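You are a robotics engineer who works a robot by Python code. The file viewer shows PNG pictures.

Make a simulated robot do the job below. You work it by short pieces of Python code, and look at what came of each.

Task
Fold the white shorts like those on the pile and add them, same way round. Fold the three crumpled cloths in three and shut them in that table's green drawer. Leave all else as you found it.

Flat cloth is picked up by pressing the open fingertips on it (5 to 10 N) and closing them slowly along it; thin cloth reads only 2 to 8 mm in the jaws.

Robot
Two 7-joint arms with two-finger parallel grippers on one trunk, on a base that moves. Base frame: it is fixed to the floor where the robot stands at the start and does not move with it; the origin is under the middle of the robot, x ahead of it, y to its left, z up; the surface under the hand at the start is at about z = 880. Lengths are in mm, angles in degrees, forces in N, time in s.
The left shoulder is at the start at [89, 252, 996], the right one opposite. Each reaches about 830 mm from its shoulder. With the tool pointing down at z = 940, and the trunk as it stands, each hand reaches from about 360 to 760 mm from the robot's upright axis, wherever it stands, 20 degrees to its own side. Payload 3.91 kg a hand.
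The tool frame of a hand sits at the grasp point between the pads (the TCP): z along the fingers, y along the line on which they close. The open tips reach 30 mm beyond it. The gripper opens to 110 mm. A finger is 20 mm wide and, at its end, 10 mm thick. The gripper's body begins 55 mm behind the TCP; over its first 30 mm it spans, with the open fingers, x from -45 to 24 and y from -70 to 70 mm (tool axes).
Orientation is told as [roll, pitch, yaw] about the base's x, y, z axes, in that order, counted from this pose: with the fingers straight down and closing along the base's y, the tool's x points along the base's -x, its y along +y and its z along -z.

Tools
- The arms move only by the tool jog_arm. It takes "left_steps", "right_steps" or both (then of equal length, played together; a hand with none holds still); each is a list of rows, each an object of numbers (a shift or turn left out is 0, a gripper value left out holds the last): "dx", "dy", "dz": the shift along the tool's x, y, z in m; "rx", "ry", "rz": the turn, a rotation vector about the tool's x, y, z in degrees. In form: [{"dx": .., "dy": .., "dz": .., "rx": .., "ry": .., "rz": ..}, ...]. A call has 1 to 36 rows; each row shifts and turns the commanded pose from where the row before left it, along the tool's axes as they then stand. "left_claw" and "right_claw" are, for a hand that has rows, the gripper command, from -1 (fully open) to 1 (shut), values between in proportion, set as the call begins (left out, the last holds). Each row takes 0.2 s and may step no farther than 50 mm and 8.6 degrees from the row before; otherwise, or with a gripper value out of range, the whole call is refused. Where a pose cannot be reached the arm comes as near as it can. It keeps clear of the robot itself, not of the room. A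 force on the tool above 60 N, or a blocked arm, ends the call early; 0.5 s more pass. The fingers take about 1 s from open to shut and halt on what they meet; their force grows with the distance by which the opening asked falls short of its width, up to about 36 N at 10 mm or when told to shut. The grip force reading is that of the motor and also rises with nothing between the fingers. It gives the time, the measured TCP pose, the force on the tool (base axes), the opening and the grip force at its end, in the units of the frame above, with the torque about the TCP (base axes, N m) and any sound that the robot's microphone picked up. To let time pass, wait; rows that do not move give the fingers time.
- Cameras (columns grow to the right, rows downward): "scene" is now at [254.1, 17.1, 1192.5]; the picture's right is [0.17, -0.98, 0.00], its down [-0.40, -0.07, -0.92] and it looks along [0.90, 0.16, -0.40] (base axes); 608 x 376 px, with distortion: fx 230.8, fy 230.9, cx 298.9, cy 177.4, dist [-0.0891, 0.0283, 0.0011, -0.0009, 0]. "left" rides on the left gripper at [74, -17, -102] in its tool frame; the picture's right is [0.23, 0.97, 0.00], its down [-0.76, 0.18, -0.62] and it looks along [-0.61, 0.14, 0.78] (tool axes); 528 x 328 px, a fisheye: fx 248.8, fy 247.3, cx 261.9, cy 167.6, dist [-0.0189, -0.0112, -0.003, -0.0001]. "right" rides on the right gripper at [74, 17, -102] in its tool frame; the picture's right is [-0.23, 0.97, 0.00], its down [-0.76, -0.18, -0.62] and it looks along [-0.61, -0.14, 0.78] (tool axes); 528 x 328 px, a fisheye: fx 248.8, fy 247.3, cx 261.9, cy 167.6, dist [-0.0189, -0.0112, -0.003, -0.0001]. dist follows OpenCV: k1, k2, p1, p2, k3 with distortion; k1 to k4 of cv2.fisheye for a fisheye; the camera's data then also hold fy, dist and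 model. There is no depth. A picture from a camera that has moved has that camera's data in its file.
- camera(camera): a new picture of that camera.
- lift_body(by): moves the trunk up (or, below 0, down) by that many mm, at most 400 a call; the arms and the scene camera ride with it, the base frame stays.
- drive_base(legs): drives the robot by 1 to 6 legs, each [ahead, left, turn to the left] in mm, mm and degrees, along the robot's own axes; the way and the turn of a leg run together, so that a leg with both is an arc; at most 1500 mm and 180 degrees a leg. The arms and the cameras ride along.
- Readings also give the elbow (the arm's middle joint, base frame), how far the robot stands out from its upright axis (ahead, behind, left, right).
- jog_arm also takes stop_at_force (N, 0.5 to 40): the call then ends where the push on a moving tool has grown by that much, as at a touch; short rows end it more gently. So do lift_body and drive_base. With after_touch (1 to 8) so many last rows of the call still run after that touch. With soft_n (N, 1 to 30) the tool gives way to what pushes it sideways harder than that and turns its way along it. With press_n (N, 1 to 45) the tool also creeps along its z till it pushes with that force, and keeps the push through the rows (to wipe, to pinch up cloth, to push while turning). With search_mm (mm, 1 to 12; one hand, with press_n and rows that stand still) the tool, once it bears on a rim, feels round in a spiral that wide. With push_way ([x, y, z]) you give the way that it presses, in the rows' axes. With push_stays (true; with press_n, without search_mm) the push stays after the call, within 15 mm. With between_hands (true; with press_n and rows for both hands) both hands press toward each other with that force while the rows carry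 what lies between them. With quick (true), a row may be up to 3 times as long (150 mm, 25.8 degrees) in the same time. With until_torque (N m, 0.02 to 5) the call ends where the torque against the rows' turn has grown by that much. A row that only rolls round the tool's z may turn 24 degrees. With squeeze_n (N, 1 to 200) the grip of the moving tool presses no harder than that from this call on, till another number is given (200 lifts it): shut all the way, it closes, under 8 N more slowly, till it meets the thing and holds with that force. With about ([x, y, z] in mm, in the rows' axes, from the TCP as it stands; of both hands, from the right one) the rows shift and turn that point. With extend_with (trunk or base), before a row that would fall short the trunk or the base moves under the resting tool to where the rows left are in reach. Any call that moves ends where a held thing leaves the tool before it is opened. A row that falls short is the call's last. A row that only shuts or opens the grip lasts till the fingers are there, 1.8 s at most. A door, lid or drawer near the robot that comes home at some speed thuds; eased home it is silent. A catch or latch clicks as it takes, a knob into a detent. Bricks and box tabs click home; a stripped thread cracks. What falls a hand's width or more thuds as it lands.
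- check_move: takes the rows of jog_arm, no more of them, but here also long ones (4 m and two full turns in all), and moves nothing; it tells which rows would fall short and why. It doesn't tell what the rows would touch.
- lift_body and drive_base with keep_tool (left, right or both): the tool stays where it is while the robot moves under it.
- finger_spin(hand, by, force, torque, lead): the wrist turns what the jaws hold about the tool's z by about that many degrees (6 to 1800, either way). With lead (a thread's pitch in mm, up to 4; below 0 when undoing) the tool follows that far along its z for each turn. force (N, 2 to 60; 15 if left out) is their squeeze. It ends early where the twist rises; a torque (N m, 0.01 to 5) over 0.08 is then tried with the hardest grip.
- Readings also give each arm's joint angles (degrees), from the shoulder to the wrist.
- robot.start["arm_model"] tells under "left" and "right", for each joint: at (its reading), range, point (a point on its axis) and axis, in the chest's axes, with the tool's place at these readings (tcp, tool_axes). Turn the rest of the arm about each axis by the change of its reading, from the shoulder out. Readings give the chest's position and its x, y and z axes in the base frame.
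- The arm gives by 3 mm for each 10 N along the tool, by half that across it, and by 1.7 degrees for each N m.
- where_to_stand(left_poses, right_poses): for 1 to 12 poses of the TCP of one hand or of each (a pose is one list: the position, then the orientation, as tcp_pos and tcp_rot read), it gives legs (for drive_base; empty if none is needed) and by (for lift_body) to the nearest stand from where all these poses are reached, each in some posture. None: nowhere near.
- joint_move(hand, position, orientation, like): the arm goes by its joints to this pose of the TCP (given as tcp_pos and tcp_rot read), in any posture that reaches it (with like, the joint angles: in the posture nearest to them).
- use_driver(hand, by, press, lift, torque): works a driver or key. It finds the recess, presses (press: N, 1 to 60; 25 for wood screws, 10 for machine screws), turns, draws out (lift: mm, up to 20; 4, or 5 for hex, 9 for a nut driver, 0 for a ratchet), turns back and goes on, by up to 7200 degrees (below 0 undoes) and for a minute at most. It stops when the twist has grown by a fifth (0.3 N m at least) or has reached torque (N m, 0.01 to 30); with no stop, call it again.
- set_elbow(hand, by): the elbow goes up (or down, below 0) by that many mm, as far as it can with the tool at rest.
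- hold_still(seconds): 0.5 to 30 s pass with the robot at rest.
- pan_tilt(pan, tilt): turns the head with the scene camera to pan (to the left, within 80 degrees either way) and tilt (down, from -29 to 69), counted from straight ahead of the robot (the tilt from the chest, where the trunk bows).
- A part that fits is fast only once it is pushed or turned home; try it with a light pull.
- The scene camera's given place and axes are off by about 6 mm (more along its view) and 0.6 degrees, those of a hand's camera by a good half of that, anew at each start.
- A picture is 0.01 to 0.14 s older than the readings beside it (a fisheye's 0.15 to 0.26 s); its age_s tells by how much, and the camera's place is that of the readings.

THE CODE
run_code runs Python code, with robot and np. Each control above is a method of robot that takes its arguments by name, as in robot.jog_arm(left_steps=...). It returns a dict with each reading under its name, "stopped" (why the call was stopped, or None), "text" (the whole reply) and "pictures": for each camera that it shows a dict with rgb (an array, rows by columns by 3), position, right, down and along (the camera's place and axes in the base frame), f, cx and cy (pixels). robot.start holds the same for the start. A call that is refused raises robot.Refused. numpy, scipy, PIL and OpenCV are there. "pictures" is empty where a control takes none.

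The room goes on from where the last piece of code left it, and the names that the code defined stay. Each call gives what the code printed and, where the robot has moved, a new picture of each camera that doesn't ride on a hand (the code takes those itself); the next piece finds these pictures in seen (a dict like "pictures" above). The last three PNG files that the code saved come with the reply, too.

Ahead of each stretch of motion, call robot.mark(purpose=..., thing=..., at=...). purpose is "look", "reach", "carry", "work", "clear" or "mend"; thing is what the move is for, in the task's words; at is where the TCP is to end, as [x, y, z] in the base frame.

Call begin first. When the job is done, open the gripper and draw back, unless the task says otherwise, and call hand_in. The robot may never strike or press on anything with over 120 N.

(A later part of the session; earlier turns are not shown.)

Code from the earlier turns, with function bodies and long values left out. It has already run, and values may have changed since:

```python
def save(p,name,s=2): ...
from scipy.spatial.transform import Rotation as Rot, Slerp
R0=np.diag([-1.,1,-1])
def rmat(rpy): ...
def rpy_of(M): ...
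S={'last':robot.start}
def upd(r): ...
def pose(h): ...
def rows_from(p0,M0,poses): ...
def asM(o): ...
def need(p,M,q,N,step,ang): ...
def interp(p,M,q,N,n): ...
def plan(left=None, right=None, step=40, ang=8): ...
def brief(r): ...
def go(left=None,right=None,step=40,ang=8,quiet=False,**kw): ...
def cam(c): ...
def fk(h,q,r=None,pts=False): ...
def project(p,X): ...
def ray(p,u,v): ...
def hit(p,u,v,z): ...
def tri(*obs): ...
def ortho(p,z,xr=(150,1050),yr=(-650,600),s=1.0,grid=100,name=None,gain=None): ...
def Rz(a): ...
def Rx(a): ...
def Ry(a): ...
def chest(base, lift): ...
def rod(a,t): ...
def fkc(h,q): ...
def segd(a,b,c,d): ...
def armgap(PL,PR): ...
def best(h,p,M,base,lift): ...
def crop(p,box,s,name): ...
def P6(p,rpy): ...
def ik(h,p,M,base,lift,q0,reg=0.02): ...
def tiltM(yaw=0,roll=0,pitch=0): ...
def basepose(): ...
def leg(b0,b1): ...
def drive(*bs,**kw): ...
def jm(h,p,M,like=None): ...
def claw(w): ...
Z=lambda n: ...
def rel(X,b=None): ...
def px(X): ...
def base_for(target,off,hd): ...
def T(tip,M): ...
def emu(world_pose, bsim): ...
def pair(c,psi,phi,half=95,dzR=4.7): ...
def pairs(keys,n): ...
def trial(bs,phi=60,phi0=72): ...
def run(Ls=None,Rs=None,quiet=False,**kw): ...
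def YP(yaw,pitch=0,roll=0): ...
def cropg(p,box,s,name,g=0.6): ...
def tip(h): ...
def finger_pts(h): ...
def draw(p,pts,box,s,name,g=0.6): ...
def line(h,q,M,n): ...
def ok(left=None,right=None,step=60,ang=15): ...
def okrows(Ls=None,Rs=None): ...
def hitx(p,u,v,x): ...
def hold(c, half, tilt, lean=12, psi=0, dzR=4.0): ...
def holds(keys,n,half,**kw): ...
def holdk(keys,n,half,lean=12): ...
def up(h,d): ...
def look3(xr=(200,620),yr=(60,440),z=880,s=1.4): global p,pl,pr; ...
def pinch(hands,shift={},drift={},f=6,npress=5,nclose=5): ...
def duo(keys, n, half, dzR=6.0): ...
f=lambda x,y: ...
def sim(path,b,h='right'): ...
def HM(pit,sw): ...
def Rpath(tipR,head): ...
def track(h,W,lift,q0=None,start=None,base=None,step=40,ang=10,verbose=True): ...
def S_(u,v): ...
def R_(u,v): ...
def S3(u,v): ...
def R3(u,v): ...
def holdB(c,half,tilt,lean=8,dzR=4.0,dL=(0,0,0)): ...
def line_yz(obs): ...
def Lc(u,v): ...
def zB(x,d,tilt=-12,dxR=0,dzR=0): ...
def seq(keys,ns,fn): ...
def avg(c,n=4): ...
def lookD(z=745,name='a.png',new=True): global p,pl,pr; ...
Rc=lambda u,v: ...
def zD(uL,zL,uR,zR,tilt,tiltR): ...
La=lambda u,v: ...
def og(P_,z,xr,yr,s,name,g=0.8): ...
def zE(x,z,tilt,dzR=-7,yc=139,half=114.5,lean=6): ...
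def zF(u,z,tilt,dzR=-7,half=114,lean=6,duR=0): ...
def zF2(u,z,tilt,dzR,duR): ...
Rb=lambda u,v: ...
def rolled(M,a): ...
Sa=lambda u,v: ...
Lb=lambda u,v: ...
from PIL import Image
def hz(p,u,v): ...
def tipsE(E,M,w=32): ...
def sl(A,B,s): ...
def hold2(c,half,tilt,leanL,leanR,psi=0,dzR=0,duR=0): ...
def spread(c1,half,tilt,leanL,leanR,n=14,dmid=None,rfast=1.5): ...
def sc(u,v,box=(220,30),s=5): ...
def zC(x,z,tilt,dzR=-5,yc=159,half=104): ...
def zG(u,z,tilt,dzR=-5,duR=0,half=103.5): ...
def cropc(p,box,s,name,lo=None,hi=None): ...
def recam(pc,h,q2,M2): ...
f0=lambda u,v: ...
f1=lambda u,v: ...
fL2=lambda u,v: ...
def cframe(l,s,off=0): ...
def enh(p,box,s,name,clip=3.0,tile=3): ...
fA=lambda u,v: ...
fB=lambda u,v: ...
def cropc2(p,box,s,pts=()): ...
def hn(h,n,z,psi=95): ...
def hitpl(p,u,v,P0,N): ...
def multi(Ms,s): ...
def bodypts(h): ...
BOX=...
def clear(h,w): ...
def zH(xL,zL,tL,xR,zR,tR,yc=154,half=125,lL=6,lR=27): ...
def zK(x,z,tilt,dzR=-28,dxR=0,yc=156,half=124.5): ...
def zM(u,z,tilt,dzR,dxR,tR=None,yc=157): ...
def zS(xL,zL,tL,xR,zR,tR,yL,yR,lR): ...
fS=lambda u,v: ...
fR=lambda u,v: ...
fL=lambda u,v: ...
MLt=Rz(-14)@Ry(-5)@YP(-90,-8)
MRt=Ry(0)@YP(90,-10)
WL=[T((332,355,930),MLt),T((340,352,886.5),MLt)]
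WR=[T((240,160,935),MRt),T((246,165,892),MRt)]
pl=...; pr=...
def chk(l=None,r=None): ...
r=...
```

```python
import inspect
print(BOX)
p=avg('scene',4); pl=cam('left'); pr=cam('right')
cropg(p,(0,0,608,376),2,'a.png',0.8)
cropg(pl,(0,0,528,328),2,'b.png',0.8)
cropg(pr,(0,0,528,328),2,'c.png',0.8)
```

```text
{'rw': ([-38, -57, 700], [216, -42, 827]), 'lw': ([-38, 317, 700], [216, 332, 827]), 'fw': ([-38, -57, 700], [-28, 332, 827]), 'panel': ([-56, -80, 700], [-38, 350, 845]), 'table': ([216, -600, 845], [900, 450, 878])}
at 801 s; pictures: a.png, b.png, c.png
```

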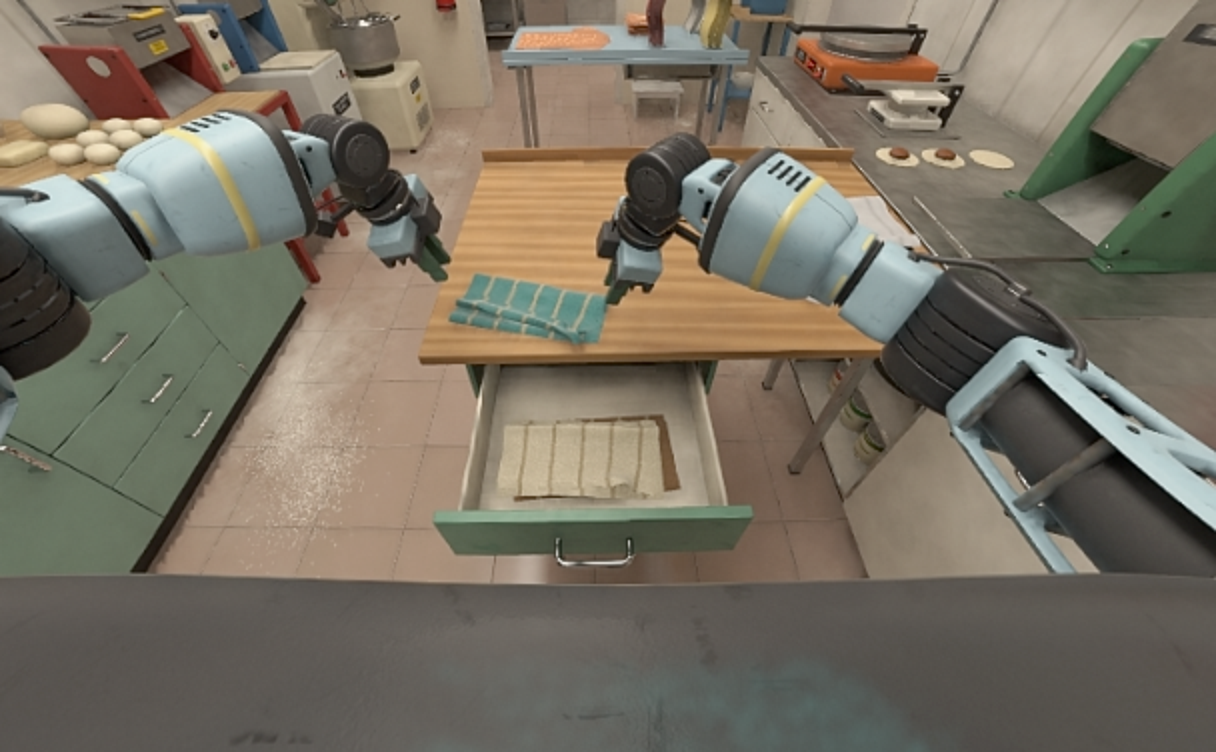

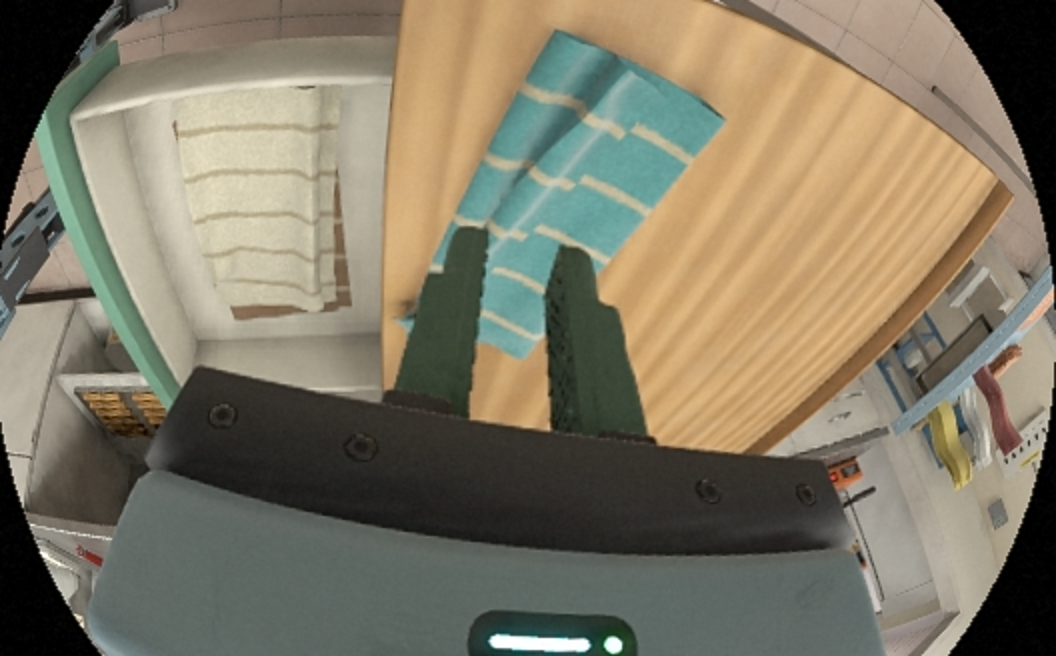

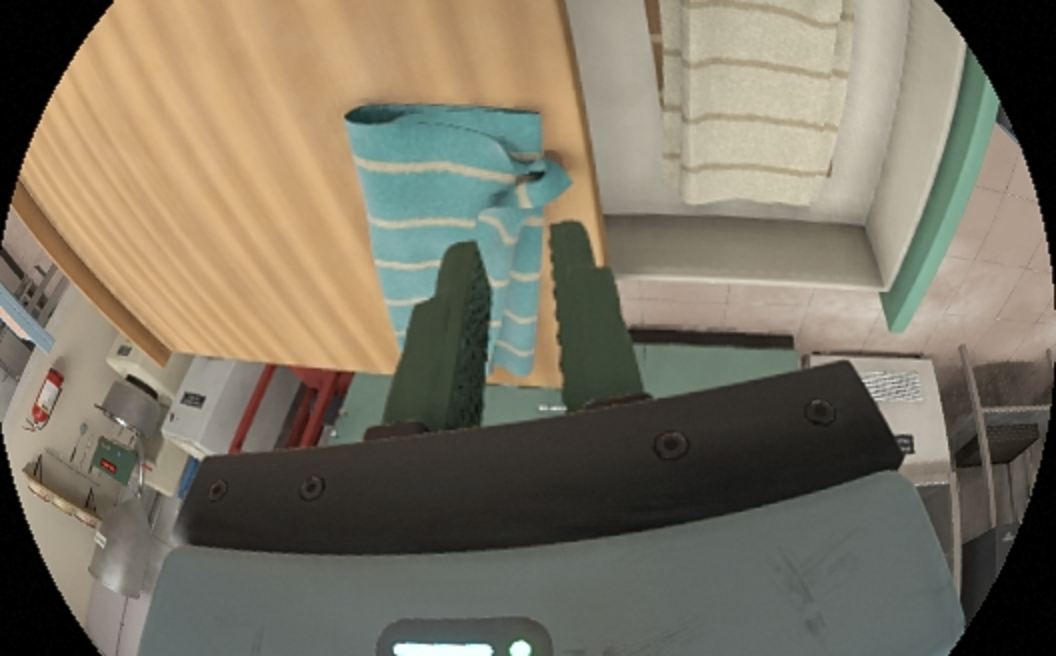

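```python
pl=avg('left',4); pr=avg('right',4)
enh(pl,(180,0,380,190),5,'a.png',2.0)
enh(pr,(160,35,310,200),6,'b.png',2.0)
im=np.hstack([ortho(q_,888,xr=(190,440),yr=(80,420),s=1.6,grid=50) for q_ in (p,pl,pr)])
Image.fromarray(im).save('c.png')
print(S['last']['text'])
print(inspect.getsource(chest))
```

```text
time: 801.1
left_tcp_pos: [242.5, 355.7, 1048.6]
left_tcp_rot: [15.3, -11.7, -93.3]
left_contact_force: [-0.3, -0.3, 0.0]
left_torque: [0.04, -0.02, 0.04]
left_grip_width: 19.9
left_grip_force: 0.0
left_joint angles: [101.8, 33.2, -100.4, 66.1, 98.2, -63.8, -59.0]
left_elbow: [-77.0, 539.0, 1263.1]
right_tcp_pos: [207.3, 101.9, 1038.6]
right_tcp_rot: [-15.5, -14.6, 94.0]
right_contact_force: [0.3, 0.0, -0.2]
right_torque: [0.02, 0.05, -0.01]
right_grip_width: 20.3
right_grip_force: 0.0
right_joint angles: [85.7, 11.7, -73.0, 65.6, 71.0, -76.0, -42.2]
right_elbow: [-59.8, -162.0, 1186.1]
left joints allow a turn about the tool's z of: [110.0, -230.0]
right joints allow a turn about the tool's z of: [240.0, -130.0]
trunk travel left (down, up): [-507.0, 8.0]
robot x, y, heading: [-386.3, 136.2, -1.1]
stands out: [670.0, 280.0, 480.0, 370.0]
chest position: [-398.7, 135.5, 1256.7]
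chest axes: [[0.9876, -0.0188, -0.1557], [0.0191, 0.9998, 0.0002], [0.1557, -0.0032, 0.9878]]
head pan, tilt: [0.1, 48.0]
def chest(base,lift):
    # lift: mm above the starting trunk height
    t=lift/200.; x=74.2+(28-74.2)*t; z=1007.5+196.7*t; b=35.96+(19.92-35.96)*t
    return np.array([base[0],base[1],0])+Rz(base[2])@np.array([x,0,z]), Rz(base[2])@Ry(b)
at 801 s; pictures: a.png, b.png, c.png
```

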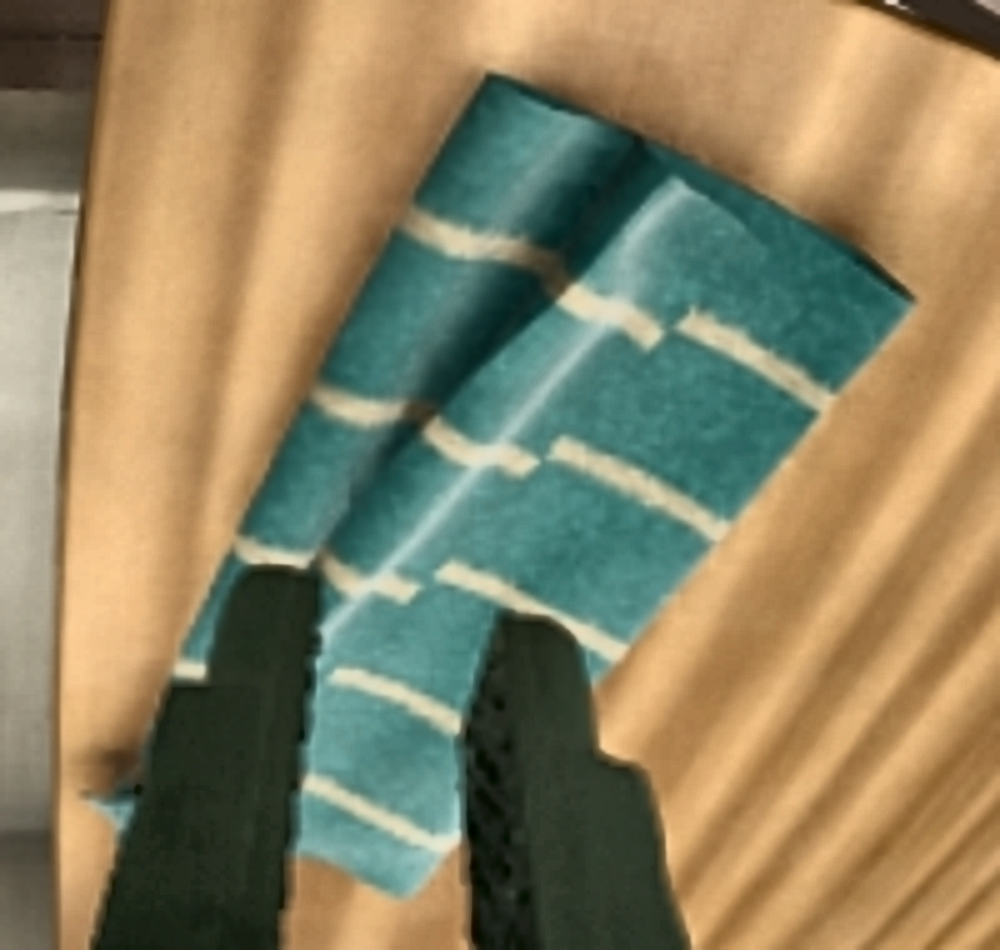

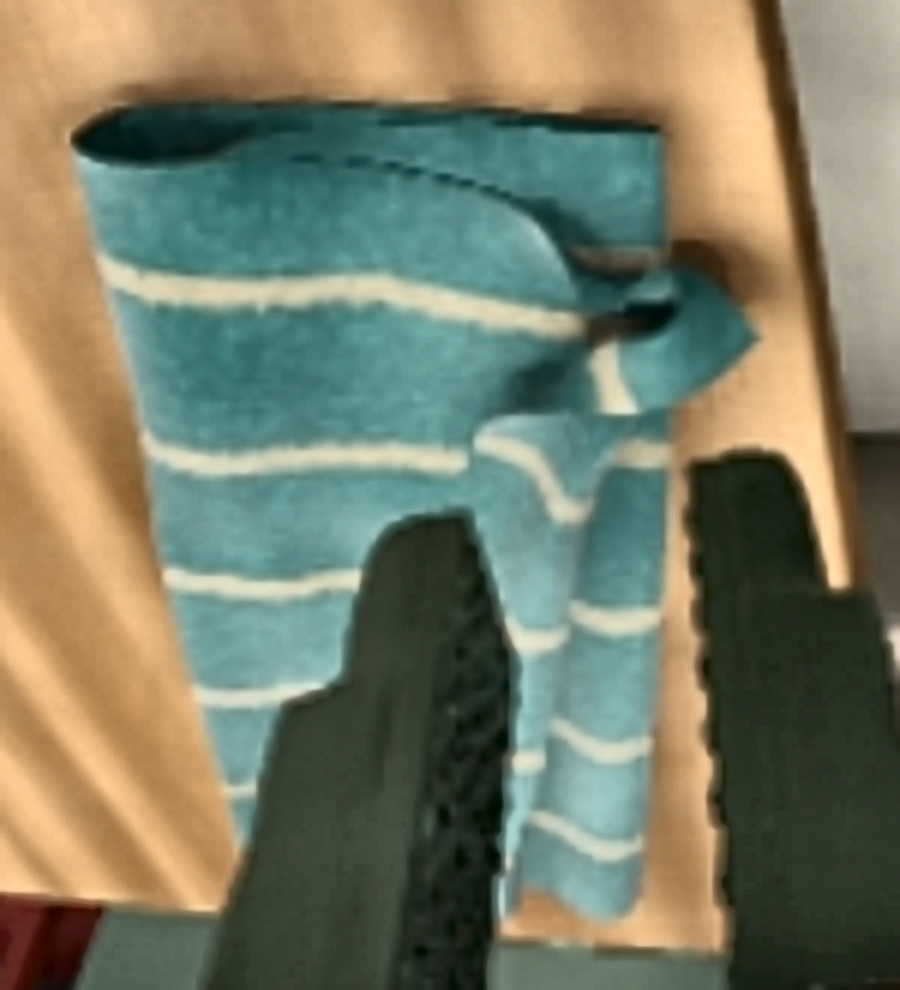

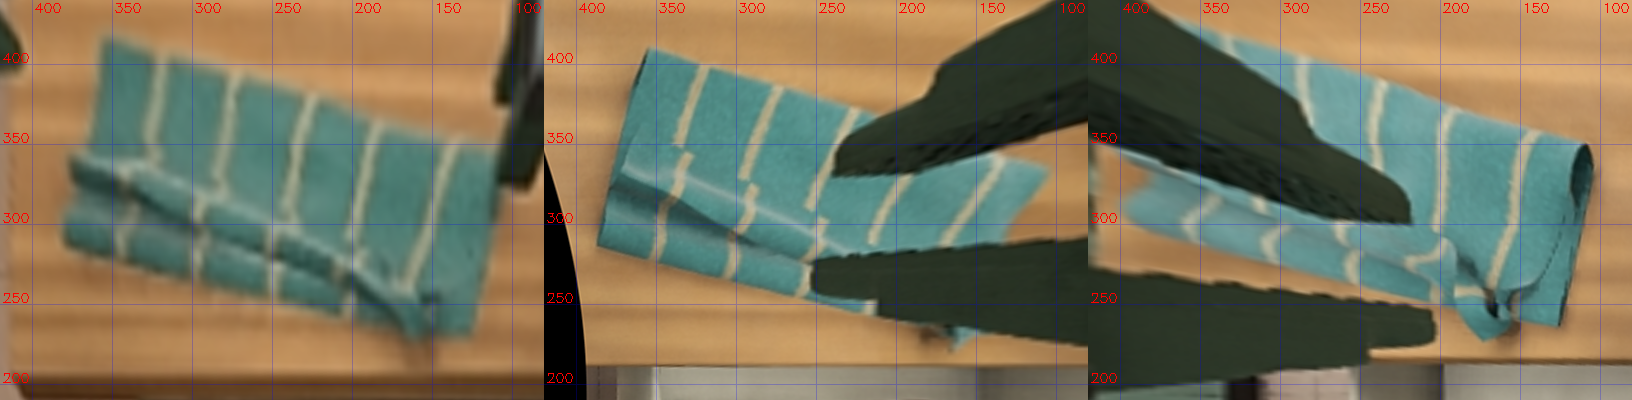

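```python
MLp=Rz(-14)@Ry(-5)@YP(-90,-8); MRp=Rz(-14)@Ry(-10)@YP(90,-12)
def hw(x,z,tilt,yc=157,half=105,lL=8,lR=12): return hold2((x,yc,z),half,tilt,lL,lR)
WL=[T((335,352,935),MLp),T((340,352,886.5),MLp)]; WR=[T((243,163,935),MRp),T((246,165,892),MRp)]
for k in [(270,1050,-20,240),(220,1200,-35,190),(185,1190,-35,157),(300,1190,-45,157),(390,1120,-45,157),(400,1000,-35,157),(400,915,-25,157)]:
    a_,b_=hw(*k); WL.append(a_); WR.append(b_)
for lift in (130,100,70):
    print('lift',lift)
    track('left',WL,lift); track('right',WR,lift)
```

```text
lift 130
[333. 357. 965.] err 0.6 [116.   7. -69.  13.  78. -91. -98.] wrist [ 323.  386. 1152.] elbow [  15.  392. 1138.]
[338. 357. 916.] err 4.2 [111.   6. -66.  11.  75. -86. -99.] wrist [ 323.  386. 1103.] elbow [  15.  388. 1114.]
[ 260.  349. 1078.] err 0.0 [125.  38. -82.  80.  87. -84. -48.] wrist [ 195.  376. 1255.] elbow [ -38.  561. 1175.]
[ 203.  299. 1224.] err 0.0 [137.  37. -77.  92.  84. -90. -35.] wrist [  95.  326. 1378.] elbow [ -55.  557. 1239.]
[ 168.  266. 1214.] err 0.0 [139.  36. -77. 100.  85. -90. -27.] wrist [  60.  293. 1368.] elbow [ -54.  552. 1245.]
[ 279.  266. 1211.] err 0.0 [130.  28. -73.  82.  68. -82. -39.] wrist [ 146.  293. 1344.] elbow [ -22.  515. 1211.]
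[ 369.  266. 1141.] err 0.0 [120.  19. -69.  61.  60. -72. -52.] wrist [ 236.  293. 1274.] elbow [   4.  464. 1164.]
[ 383.  266. 1024.] err 0.0 [113.  15. -71.  51.  63. -69. -57.] wrist [ 275.  293. 1178.] elbow [  10.  441. 1120.]
[387. 266. 942.] err 0.0 [109.   6. -70.  29.  68. -68. -69.] wrist [ 308.  293. 1112.] elbow [  14.  386. 1101.]
[237. 158. 964.] err 0.0 [116.   4. -86.  62.  83. -79. -19.] wrist [ 196.  128. 1147.] elbow [   5. -115. 1129.]
[240. 160. 921.] err 0.0 [111.   3. -86.  61.  78. -77. -20.] wrist [ 199.  130. 1104.] elbow [   4. -110. 1101.]
[ 260.  129. 1078.] err 0.0 [125.   8. -82.  63.  85. -81. -38.] wrist [ 196.   89. 1252.] elbow [  -0. -139. 1184.]
[ 203.   79. 1224.] err 0.0 [137.  20. -76.  84.  82. -86. -30.] wrist [  97.   39. 1376.] elbow [ -33. -211. 1250.]
[ 168.   46. 1214.] err 0.0 [137.  28. -76.  96.  84. -87. -26.] wrist [  62.    6. 1366.] elbow [ -48. -255. 1245.]
[ 279.   46. 1211.] err 0.0 [129.  21. -72.  77.  68. -79. -40.] wrist [ 148.    6. 1342.] elbow [ -21. -216. 1209.]
[ 369.   46. 1141.] err 0.0 [121.  11. -69.  54.  62. -68. -54.] wrist [ 238.    6. 1272.] elbow [  -0. -160. 1167.]
[ 383.   46. 1024.] err 0.0 [114.   6. -71.  42.  66. -65. -60.] wrist [ 277.    6. 1176.] elbow [   5. -131. 1126.]
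[388.  46. 942.] err 5.5 [111.  -7. -62.  11.  67. -63. -78.] wrist [ 302.    5. 1109.] elbow [-1.000e+00 -5.400e+01  1.117e+03]
lift 100
[333. 357. 965.] err 0.0 [121.  12. -78.  23.  87. -93. -92.] wrist [ 324.  386. 1152.] elbow [  19.  421. 1118.]
[338. 357. 916.] err 0.1 [116.   9. -73.  18.  82. -89. -95.] wrist [ 329.  386. 1103.] elbow [  21.  407. 1094.]
[ 260.  349. 1078.] err 0.0 [130.  37. -81.  79.  89. -87. -48.] wrist [ 195.  376. 1255.] elbow [ -34.  559. 1160.]
[ 203.  299. 1224.] err 0.0 [142.  35. -75.  89.  85. -93. -37.] wrist [  95.  326. 1378.] elbow [ -49.  549. 1222.]
[ 168.  266. 1214.] err 0.0 [143.  34. -75.  97.  86. -94. -28.] wrist [  60.  293. 1368.] elbow [ -49.  545. 1228.]
[ 279.  266. 1211.] err 0.0 [135.  27. -71.  80.  69. -85. -41.] wrist [ 146.  293. 1344.] elbow [ -17.  508. 1194.]
[ 369.  266. 1141.] err 0.0 [125.  19. -68.  60.  61. -75. -53.] wrist [ 236.  293. 1274.] elbow [   9.  460. 1149.]
[ 383.  266. 1024.] err 0.0 [118.  16. -71.  52.  65. -72. -56.] wrist [ 275.  293. 1178.] elbow [  16.  445. 1106.]
[387. 266. 942.] err 0.0 [114.   9. -71.  36.  69. -71. -65.] wrist [ 308.  293. 1112.] elbow [  21.  402. 1083.]
[237. 158. 964.] err 0.0 [121.   4. -86.  64.  85. -81. -18.] wrist [ 196.  128. 1147.] elbow [  11. -118. 1117.]
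[240. 160. 921.] err 0.0 [116.   4. -86.  63.  81. -79. -18.] wrist [ 199.  130. 1104.] elbow [  12. -116. 1089.]
[ 260.  129. 1078.] err 0.0 [130.   7. -81.  62.  87. -84. -38.] wrist [ 196.   89. 1252.] elbow [   3. -137. 1170.]
[ 203.   79. 1224.] err 0.0 [141.  19. -74.  81.  84. -89. -31.] wrist [  97.   39. 1376.] elbow [ -30. -203. 1233.]
[ 168.   46. 1214.] err 0.0 [141.  27. -73.  93.  86. -90. -27.] wrist [  62.    6. 1366.] elbow [ -44. -248. 1227.]
[ 279.   46. 1211.] err 0.0 [134.  20. -70.  75.  69. -82. -41.] wrist [ 148.    6. 1342.] elbow [ -16. -209. 1193.]
[ 369.   46. 1141.] err 0.0 [126.  10. -67.  53.  63. -71. -55.] wrist [ 238.    6. 1272.] elbow [   5. -157. 1152.]
[ 383.   46. 1024.] err 0.0 [118.   7. -70.  44.  67. -68. -59.] wrist [ 277.    6. 1176.] elbow [  11. -136. 1110.]
[388.  46. 942.] err 0.6 [116.  -6. -65.  13.  70. -67. -76.] wrist [ 308.    6. 1110.] elbow [   7.  -59. 1101.]
lift 70
[333. 357. 965.] err 0.0 [126.  14. -80.  28.  91. -95. -89.] wrist [ 324.  386. 1152.] elbow [  23.  433. 1103.]
[338. 357. 916.] err 0.0 [121.  14. -78.  27.  88. -91. -90.] wrist [ 329.  386. 1103.] elbow [  25.  432. 1077.]
[ 260.  349. 1078.] err 0.0 [135.  37. -80.  78.  90. -91. -48.] wrist [ 195.  376. 1255.] elbow [ -29.  556. 1143.]
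[ 203.  299. 1224.] err 0.0 [147.  33. -73.  85.  86. -96. -38.] wrist [  95.  326. 1378.] elbow [ -44.  540. 1205.]
[ 168.  266. 1214.] err 0.0 [148.  32. -73.  93.  88. -97. -29.] wrist [  60.  293. 1368.] elbow [ -44.  536. 1210.]
[ 279.  266. 1211.] err 0.0 [139.  26. -69.  77.  70. -88. -43.] wrist [ 146.  293. 1344.] elbow [ -12.  499. 1178.]
[ 369.  266. 1141.] err 0.0 [130.  18. -66.  58.  61. -78. -54.] wrist [ 236.  293. 1274.] elbow [  14.  455. 1133.]
[ 383.  266. 1024.] err 0.0 [123.  16. -70.  53.  66. -75. -56.] wrist [ 275.  293. 1178.] elbow [  22.  446. 1090.]
[387. 266. 942.] err 0.0 [119.  10. -72.  39.  70. -74. -63.] wrist [ 308.  293. 1112.] elbow [  27.  412. 1067.]
[237. 158. 964.] err 0.0 [126.   4. -85.  65.  87. -83. -17.] wrist [ 196.  128. 1147.] elbow [  16. -120. 1104.]
[240. 160. 921.] err 0.0 [122.   4. -85.  65.  83. -81. -17.] wrist [ 199.  130. 1104.] elbow [  18. -119. 1078.]
[ 260.  129. 1078.] err 0.0 [135.   7. -79.  61.  88. -86. -38.] wrist [ 196.   89. 1252.] elbow [   6. -133. 1155.]
[ 203.   79. 1224.] err 0.0 [146.  17. -72.  77.  84. -92. -33.] wrist [  97.   39. 1376.] elbow [ -27. -194. 1216.]
[ 168.   46. 1214.] err 0.0 [146.  25. -71.  89.  87. -93. -29.] wrist [  62.    6. 1366.] elbow [ -40. -240. 1210.]
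[ 279.   46. 1211.] err 0.0 [138.  18. -67.  72.  70. -85. -43.] wrist [ 148.    6. 1342.] elbow [ -12. -200. 1177.]
[ 369.   46. 1141.] err 0.0 [130.   9. -65.  51.  63. -74. -56.] wrist [ 238.    6. 1272.] elbow [   9. -151. 1137.]
[ 383.   46. 1024.] err 0.0 [123.   7. -69.  45.  68. -71. -59.] wrist [ 277.    6. 1176.] elbow [  16. -138. 1094.]
[388.  46. 942.] err 0.0 [120.  -1. -69.  24.  73. -71. -70.] wrist [ 309.    6. 1110.] elbow [  17.  -88. 1076.]
at 801 s; pictures: none, as the robot has not moved
```

```python
robot.mark(purpose='reach',thing='teal cloth',at=[338,357,965])
r=upd(robot.lift_body(by=-160,keep_tool='both')); brief(r); print(r['chest position'],r['chest axes'],r['trunk travel left (down, up)'])
A=[T((335,352,930),MLp)]; B=[T((244,163,935),MRp)]
if ok(A+[WL[1]],B+[WR[1]]):
    go(A,B,step=25,left_claw=claw(44),right_claw=claw(58))
    pl=avg('left',3); pr=avg('right',3); p=avg('scene',3)
    cropg(pl,(120,0,420,240),4,'a.png',0.8); cropg(pr,(120,0,420,240),4,'b.png',0.8)
```

```text
t=804.0 stopped=None base=[-386.3, 136.2, -1.1]
 left [242.0, 356.6, 1050.1] [15.5, -11.6, -93.1] F[-0.2, -0.2, 0.0] w19.9 g0.1
 right [207.2, 101.9, 1039.5] [-15.7, -14.5, 94.1] F[0.0, 0.2, -0.2] w20.3 g0.0
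[-332.3, 134.6, 1095.0] [[0.8586, -0.0164, -0.5125], [0.019, 0.9998, 0.0], [0.5124, -0.0097, 0.8587]] [-347.0, 168.0]
t=805.6 stopped=None base=[-386.3, 136.2, -1.1]
 left [333.2, 355.7, 958.2] [5.0, -8.0, -104.8] F[-0.1, 0.2, 0.3] w44.1 g0.1
 right [238.1, 158.0, 962.8] [-9.8, -11.9, 78.1] F[-0.2, 0.2, -0.2] w58.3 g0.0
 left joints allow a turn about the tool's z of: [80.0, -260.0] | right joints allow a turn about the tool's z of: [210.0, -150.0]
at 806 s; pictures: scene, a.png, b.png
```

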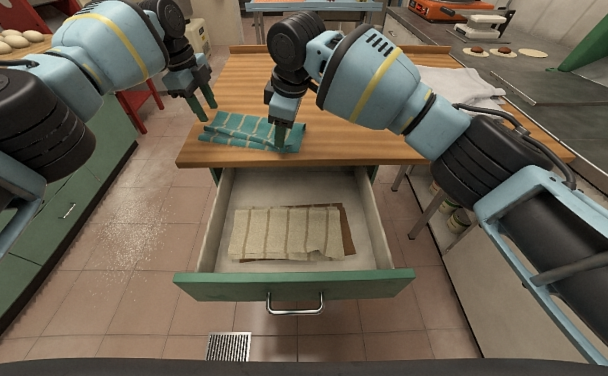

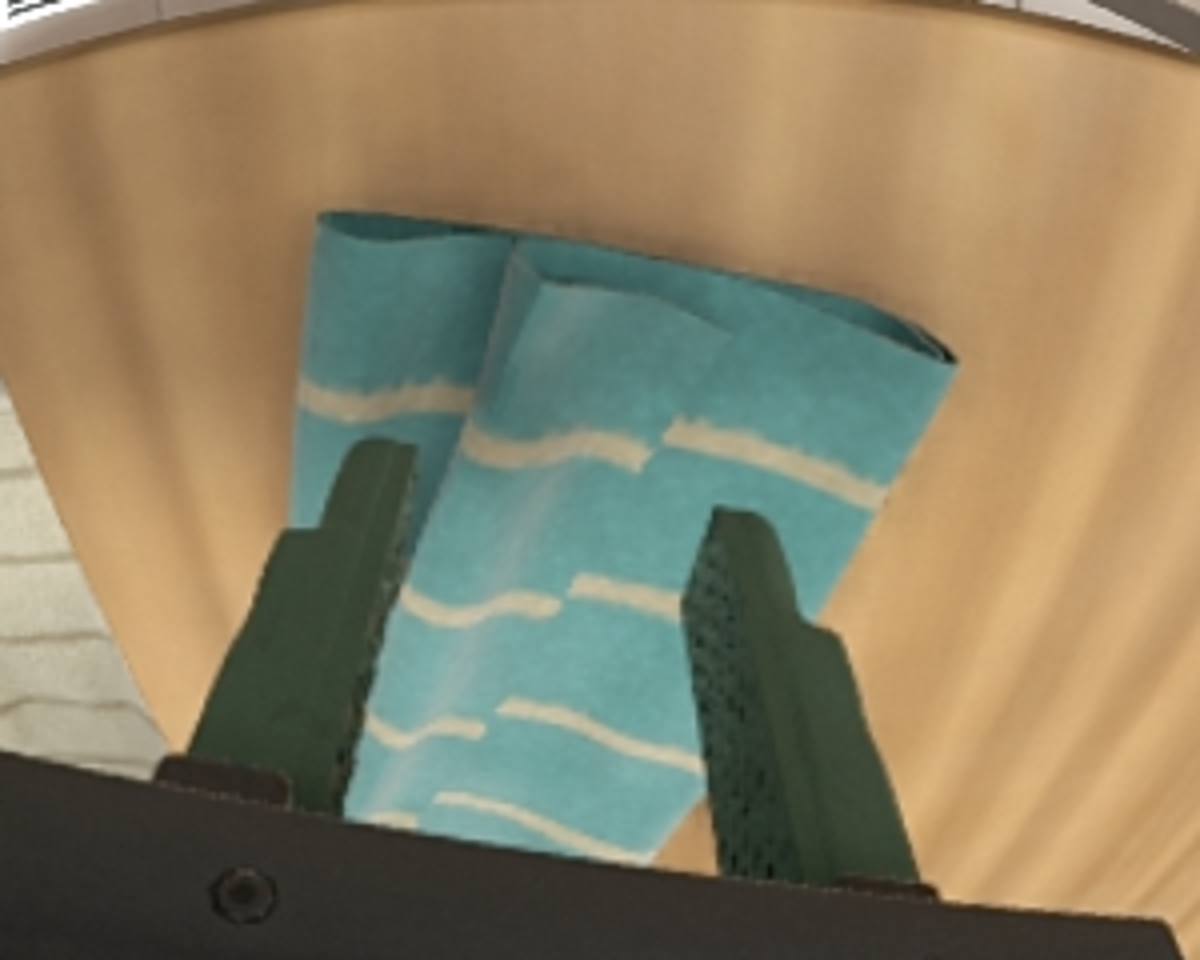

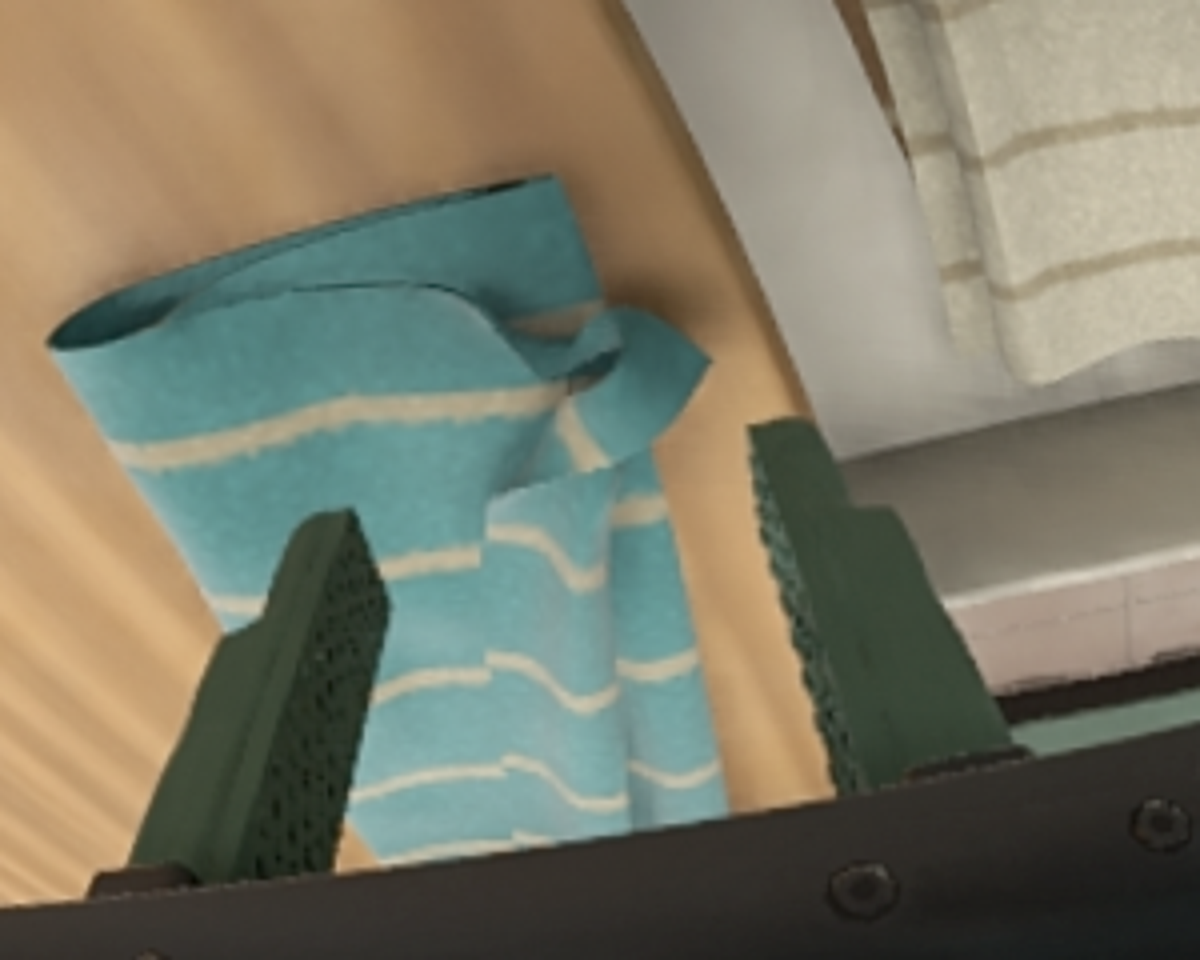

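```python
def foot(w,op):
    q,M=w; t=q+30*M[:,2]
    return [t+M@[x,s*(op/2+d),0] for s in(1,-1) for x in(-10,10) for d in (0,10)]+[t]
draw(pl,foot(WL[1],44),(120,0,420,240),4,'a.png',0.8); draw(pr,foot(WR[1],58),(120,0,420,240),4,'b.png',0.8)
f4=lambda u,v:(120+u/4-.5,v/4-.5)
for nm,(u,v) in dict(nearfoldL=(320,215),rollfront=(515,245),crestend=(542,282),corner=(732,335),farfold=(957,362),s1front=(462,435),s1edge=(650,465)).items():
    print(nm,[hit(pl,*f4(u,v),z).round(0)[:2] for z in (880,888,896)])
for nm,(u,v) in dict(tip=(710,360),crest=(615,310),hole=(580,378),s5edge=(595,468),hem=(488,505),side=(450,290),nearfoldR=(555,178)).items():
    print(nm,[hit(pr,*f4(u,v),z).round(0)[:2] for z in (884,892,900,908)])
enh(p,(185,95,325,175),8,'c.png',2.0)
```

```text
nearfoldL [array([295., 387.]), array([297., 389.]), array([298., 392.])]
rollfront [array([329., 377.]), array([329., 381.]), array([329., 384.])]
crestend [array([333., 370.]), array([333., 373.]), array([333., 377.])]
corner [array([369., 357.]), array([367., 362.]), array([365., 366.])]
farfold [array([417., 352.]), array([413., 357.]), array([409., 361.])]
s1front [array([316., 337.]), array([317., 342.]), array([318., 347.])]
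s1edge [array([354., 327.]), array([353., 332.]), array([352., 338.])]
tip [array([227., 173.]), array([225., 168.]), array([223., 163.]), array([221., 158.])]
crest [array([239., 156.]), array([236., 152.]), array([234., 148.]), array([231., 144.])]
hole [array([252., 168.]), array([249., 163.]), array([245., 159.]), array([242., 154.])]
s5edge [array([259., 190.]), array([256., 184.]), array([252., 179.]), array([248., 173.])]
hem [array([286., 191.]), array([281., 185.]), array([276., 180.]), array([271., 174.])]
side [array([265., 140.]), array([261., 137.]), array([257., 134.]), array([253., 130.])]
nearfoldR [array([236., 128.]), array([234., 125.]), array([231., 122.]), array([229., 120.])]
at 806 s; pictures: a.png, b.png, c.png
```

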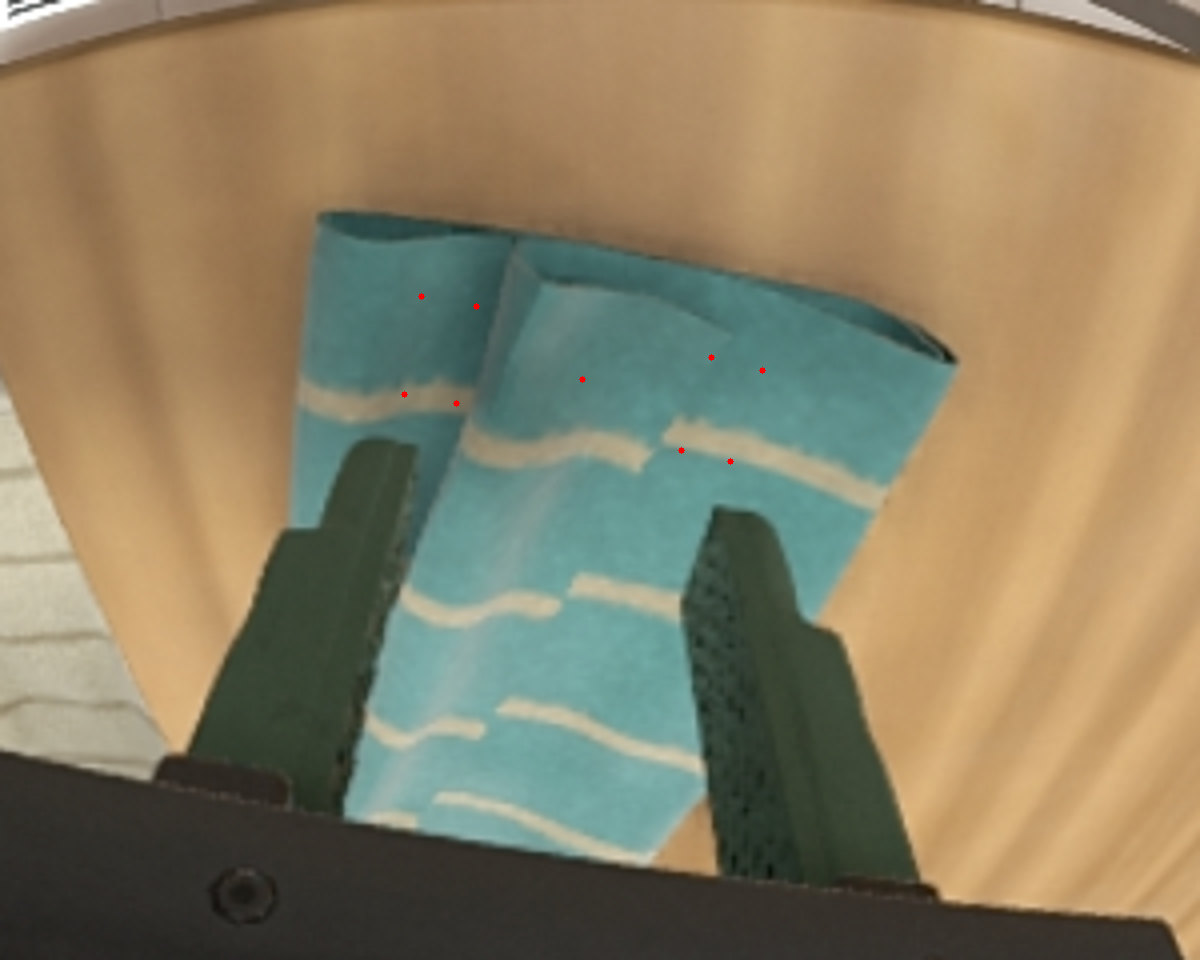

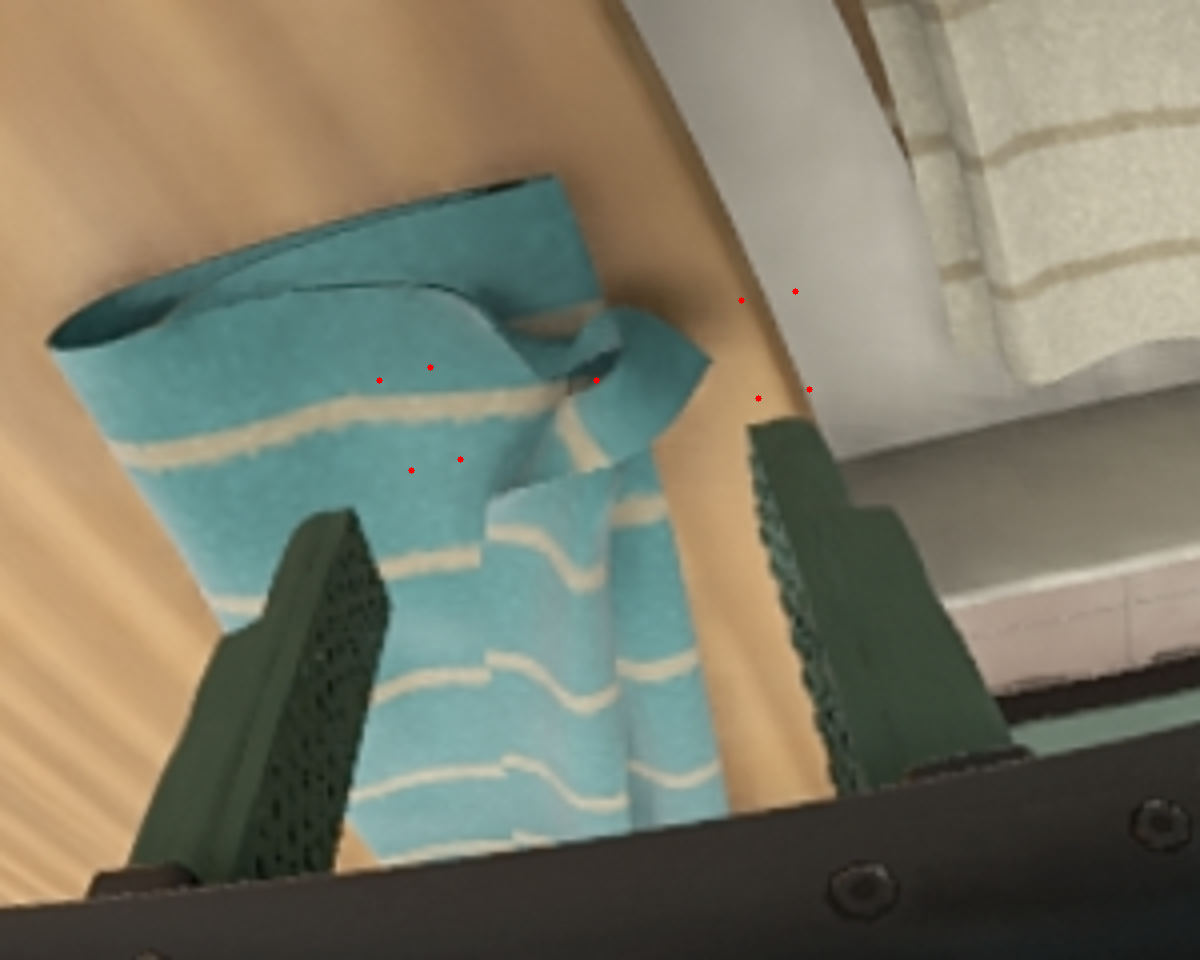

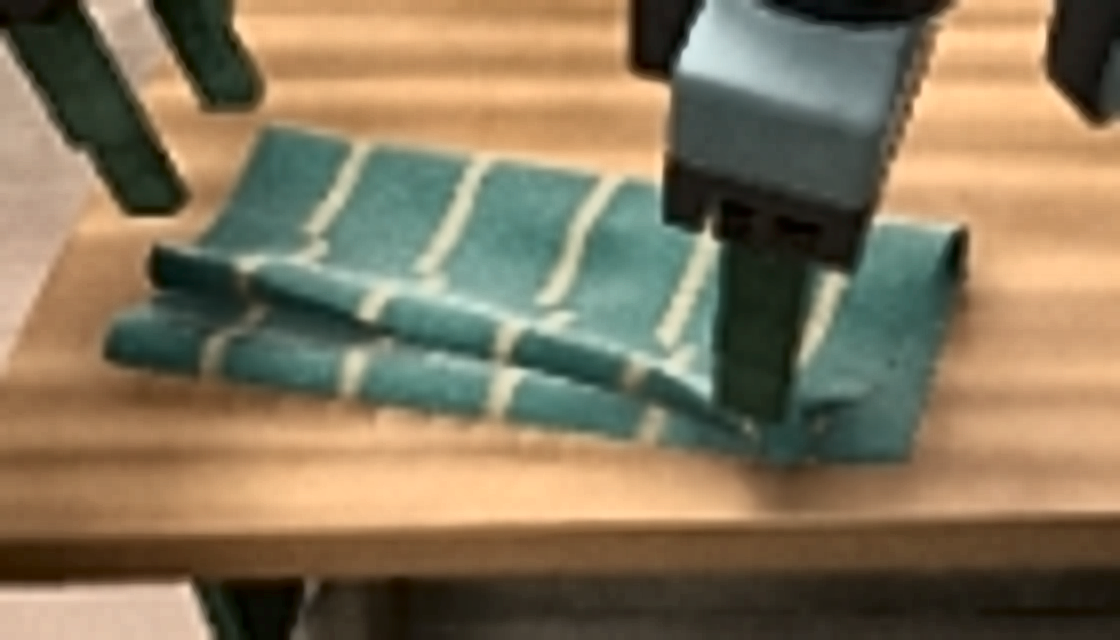

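```python
pl0,pr0=pl,pr
robot.mark(purpose='reach',thing='teal cloth',at=[337,359,917])
A=[T((339,355,887),MLp)]; B=[T((247,163,893),MRp)]
go(A,B,step=12,left_claw=claw(49))
pl=avg('left',3); pr=avg('right',3); p=avg('scene',3)
cropg(pl,(120,0,420,240),4,'a.png',0.8); cropg(pr,(120,0,420,240),4,'b.png',0.8); enh(p,(185,95,325,175),8,'c.png',2.0)
```

```text
t=806.8 stopped=None base=[-386.3, 136.2, -1.1]
 left [338.4, 359.6, 916.5] [5.0, -8.0, -104.9] F[-0.2, 0.3, 0.4] w49.0 g0.0
 right [240.2, 158.4, 921.5] [-10.3, -12.0, 77.7] F[0.1, 0.7, -0.2] w58.3 g0.1
 left joints allow a turn about the tool's z of: [80.0, -260.0] | right joints allow a turn about the tool's z of: [210.0, -150.0]
at 807 s; pictures: scene, a.png, b.png, c.png
```

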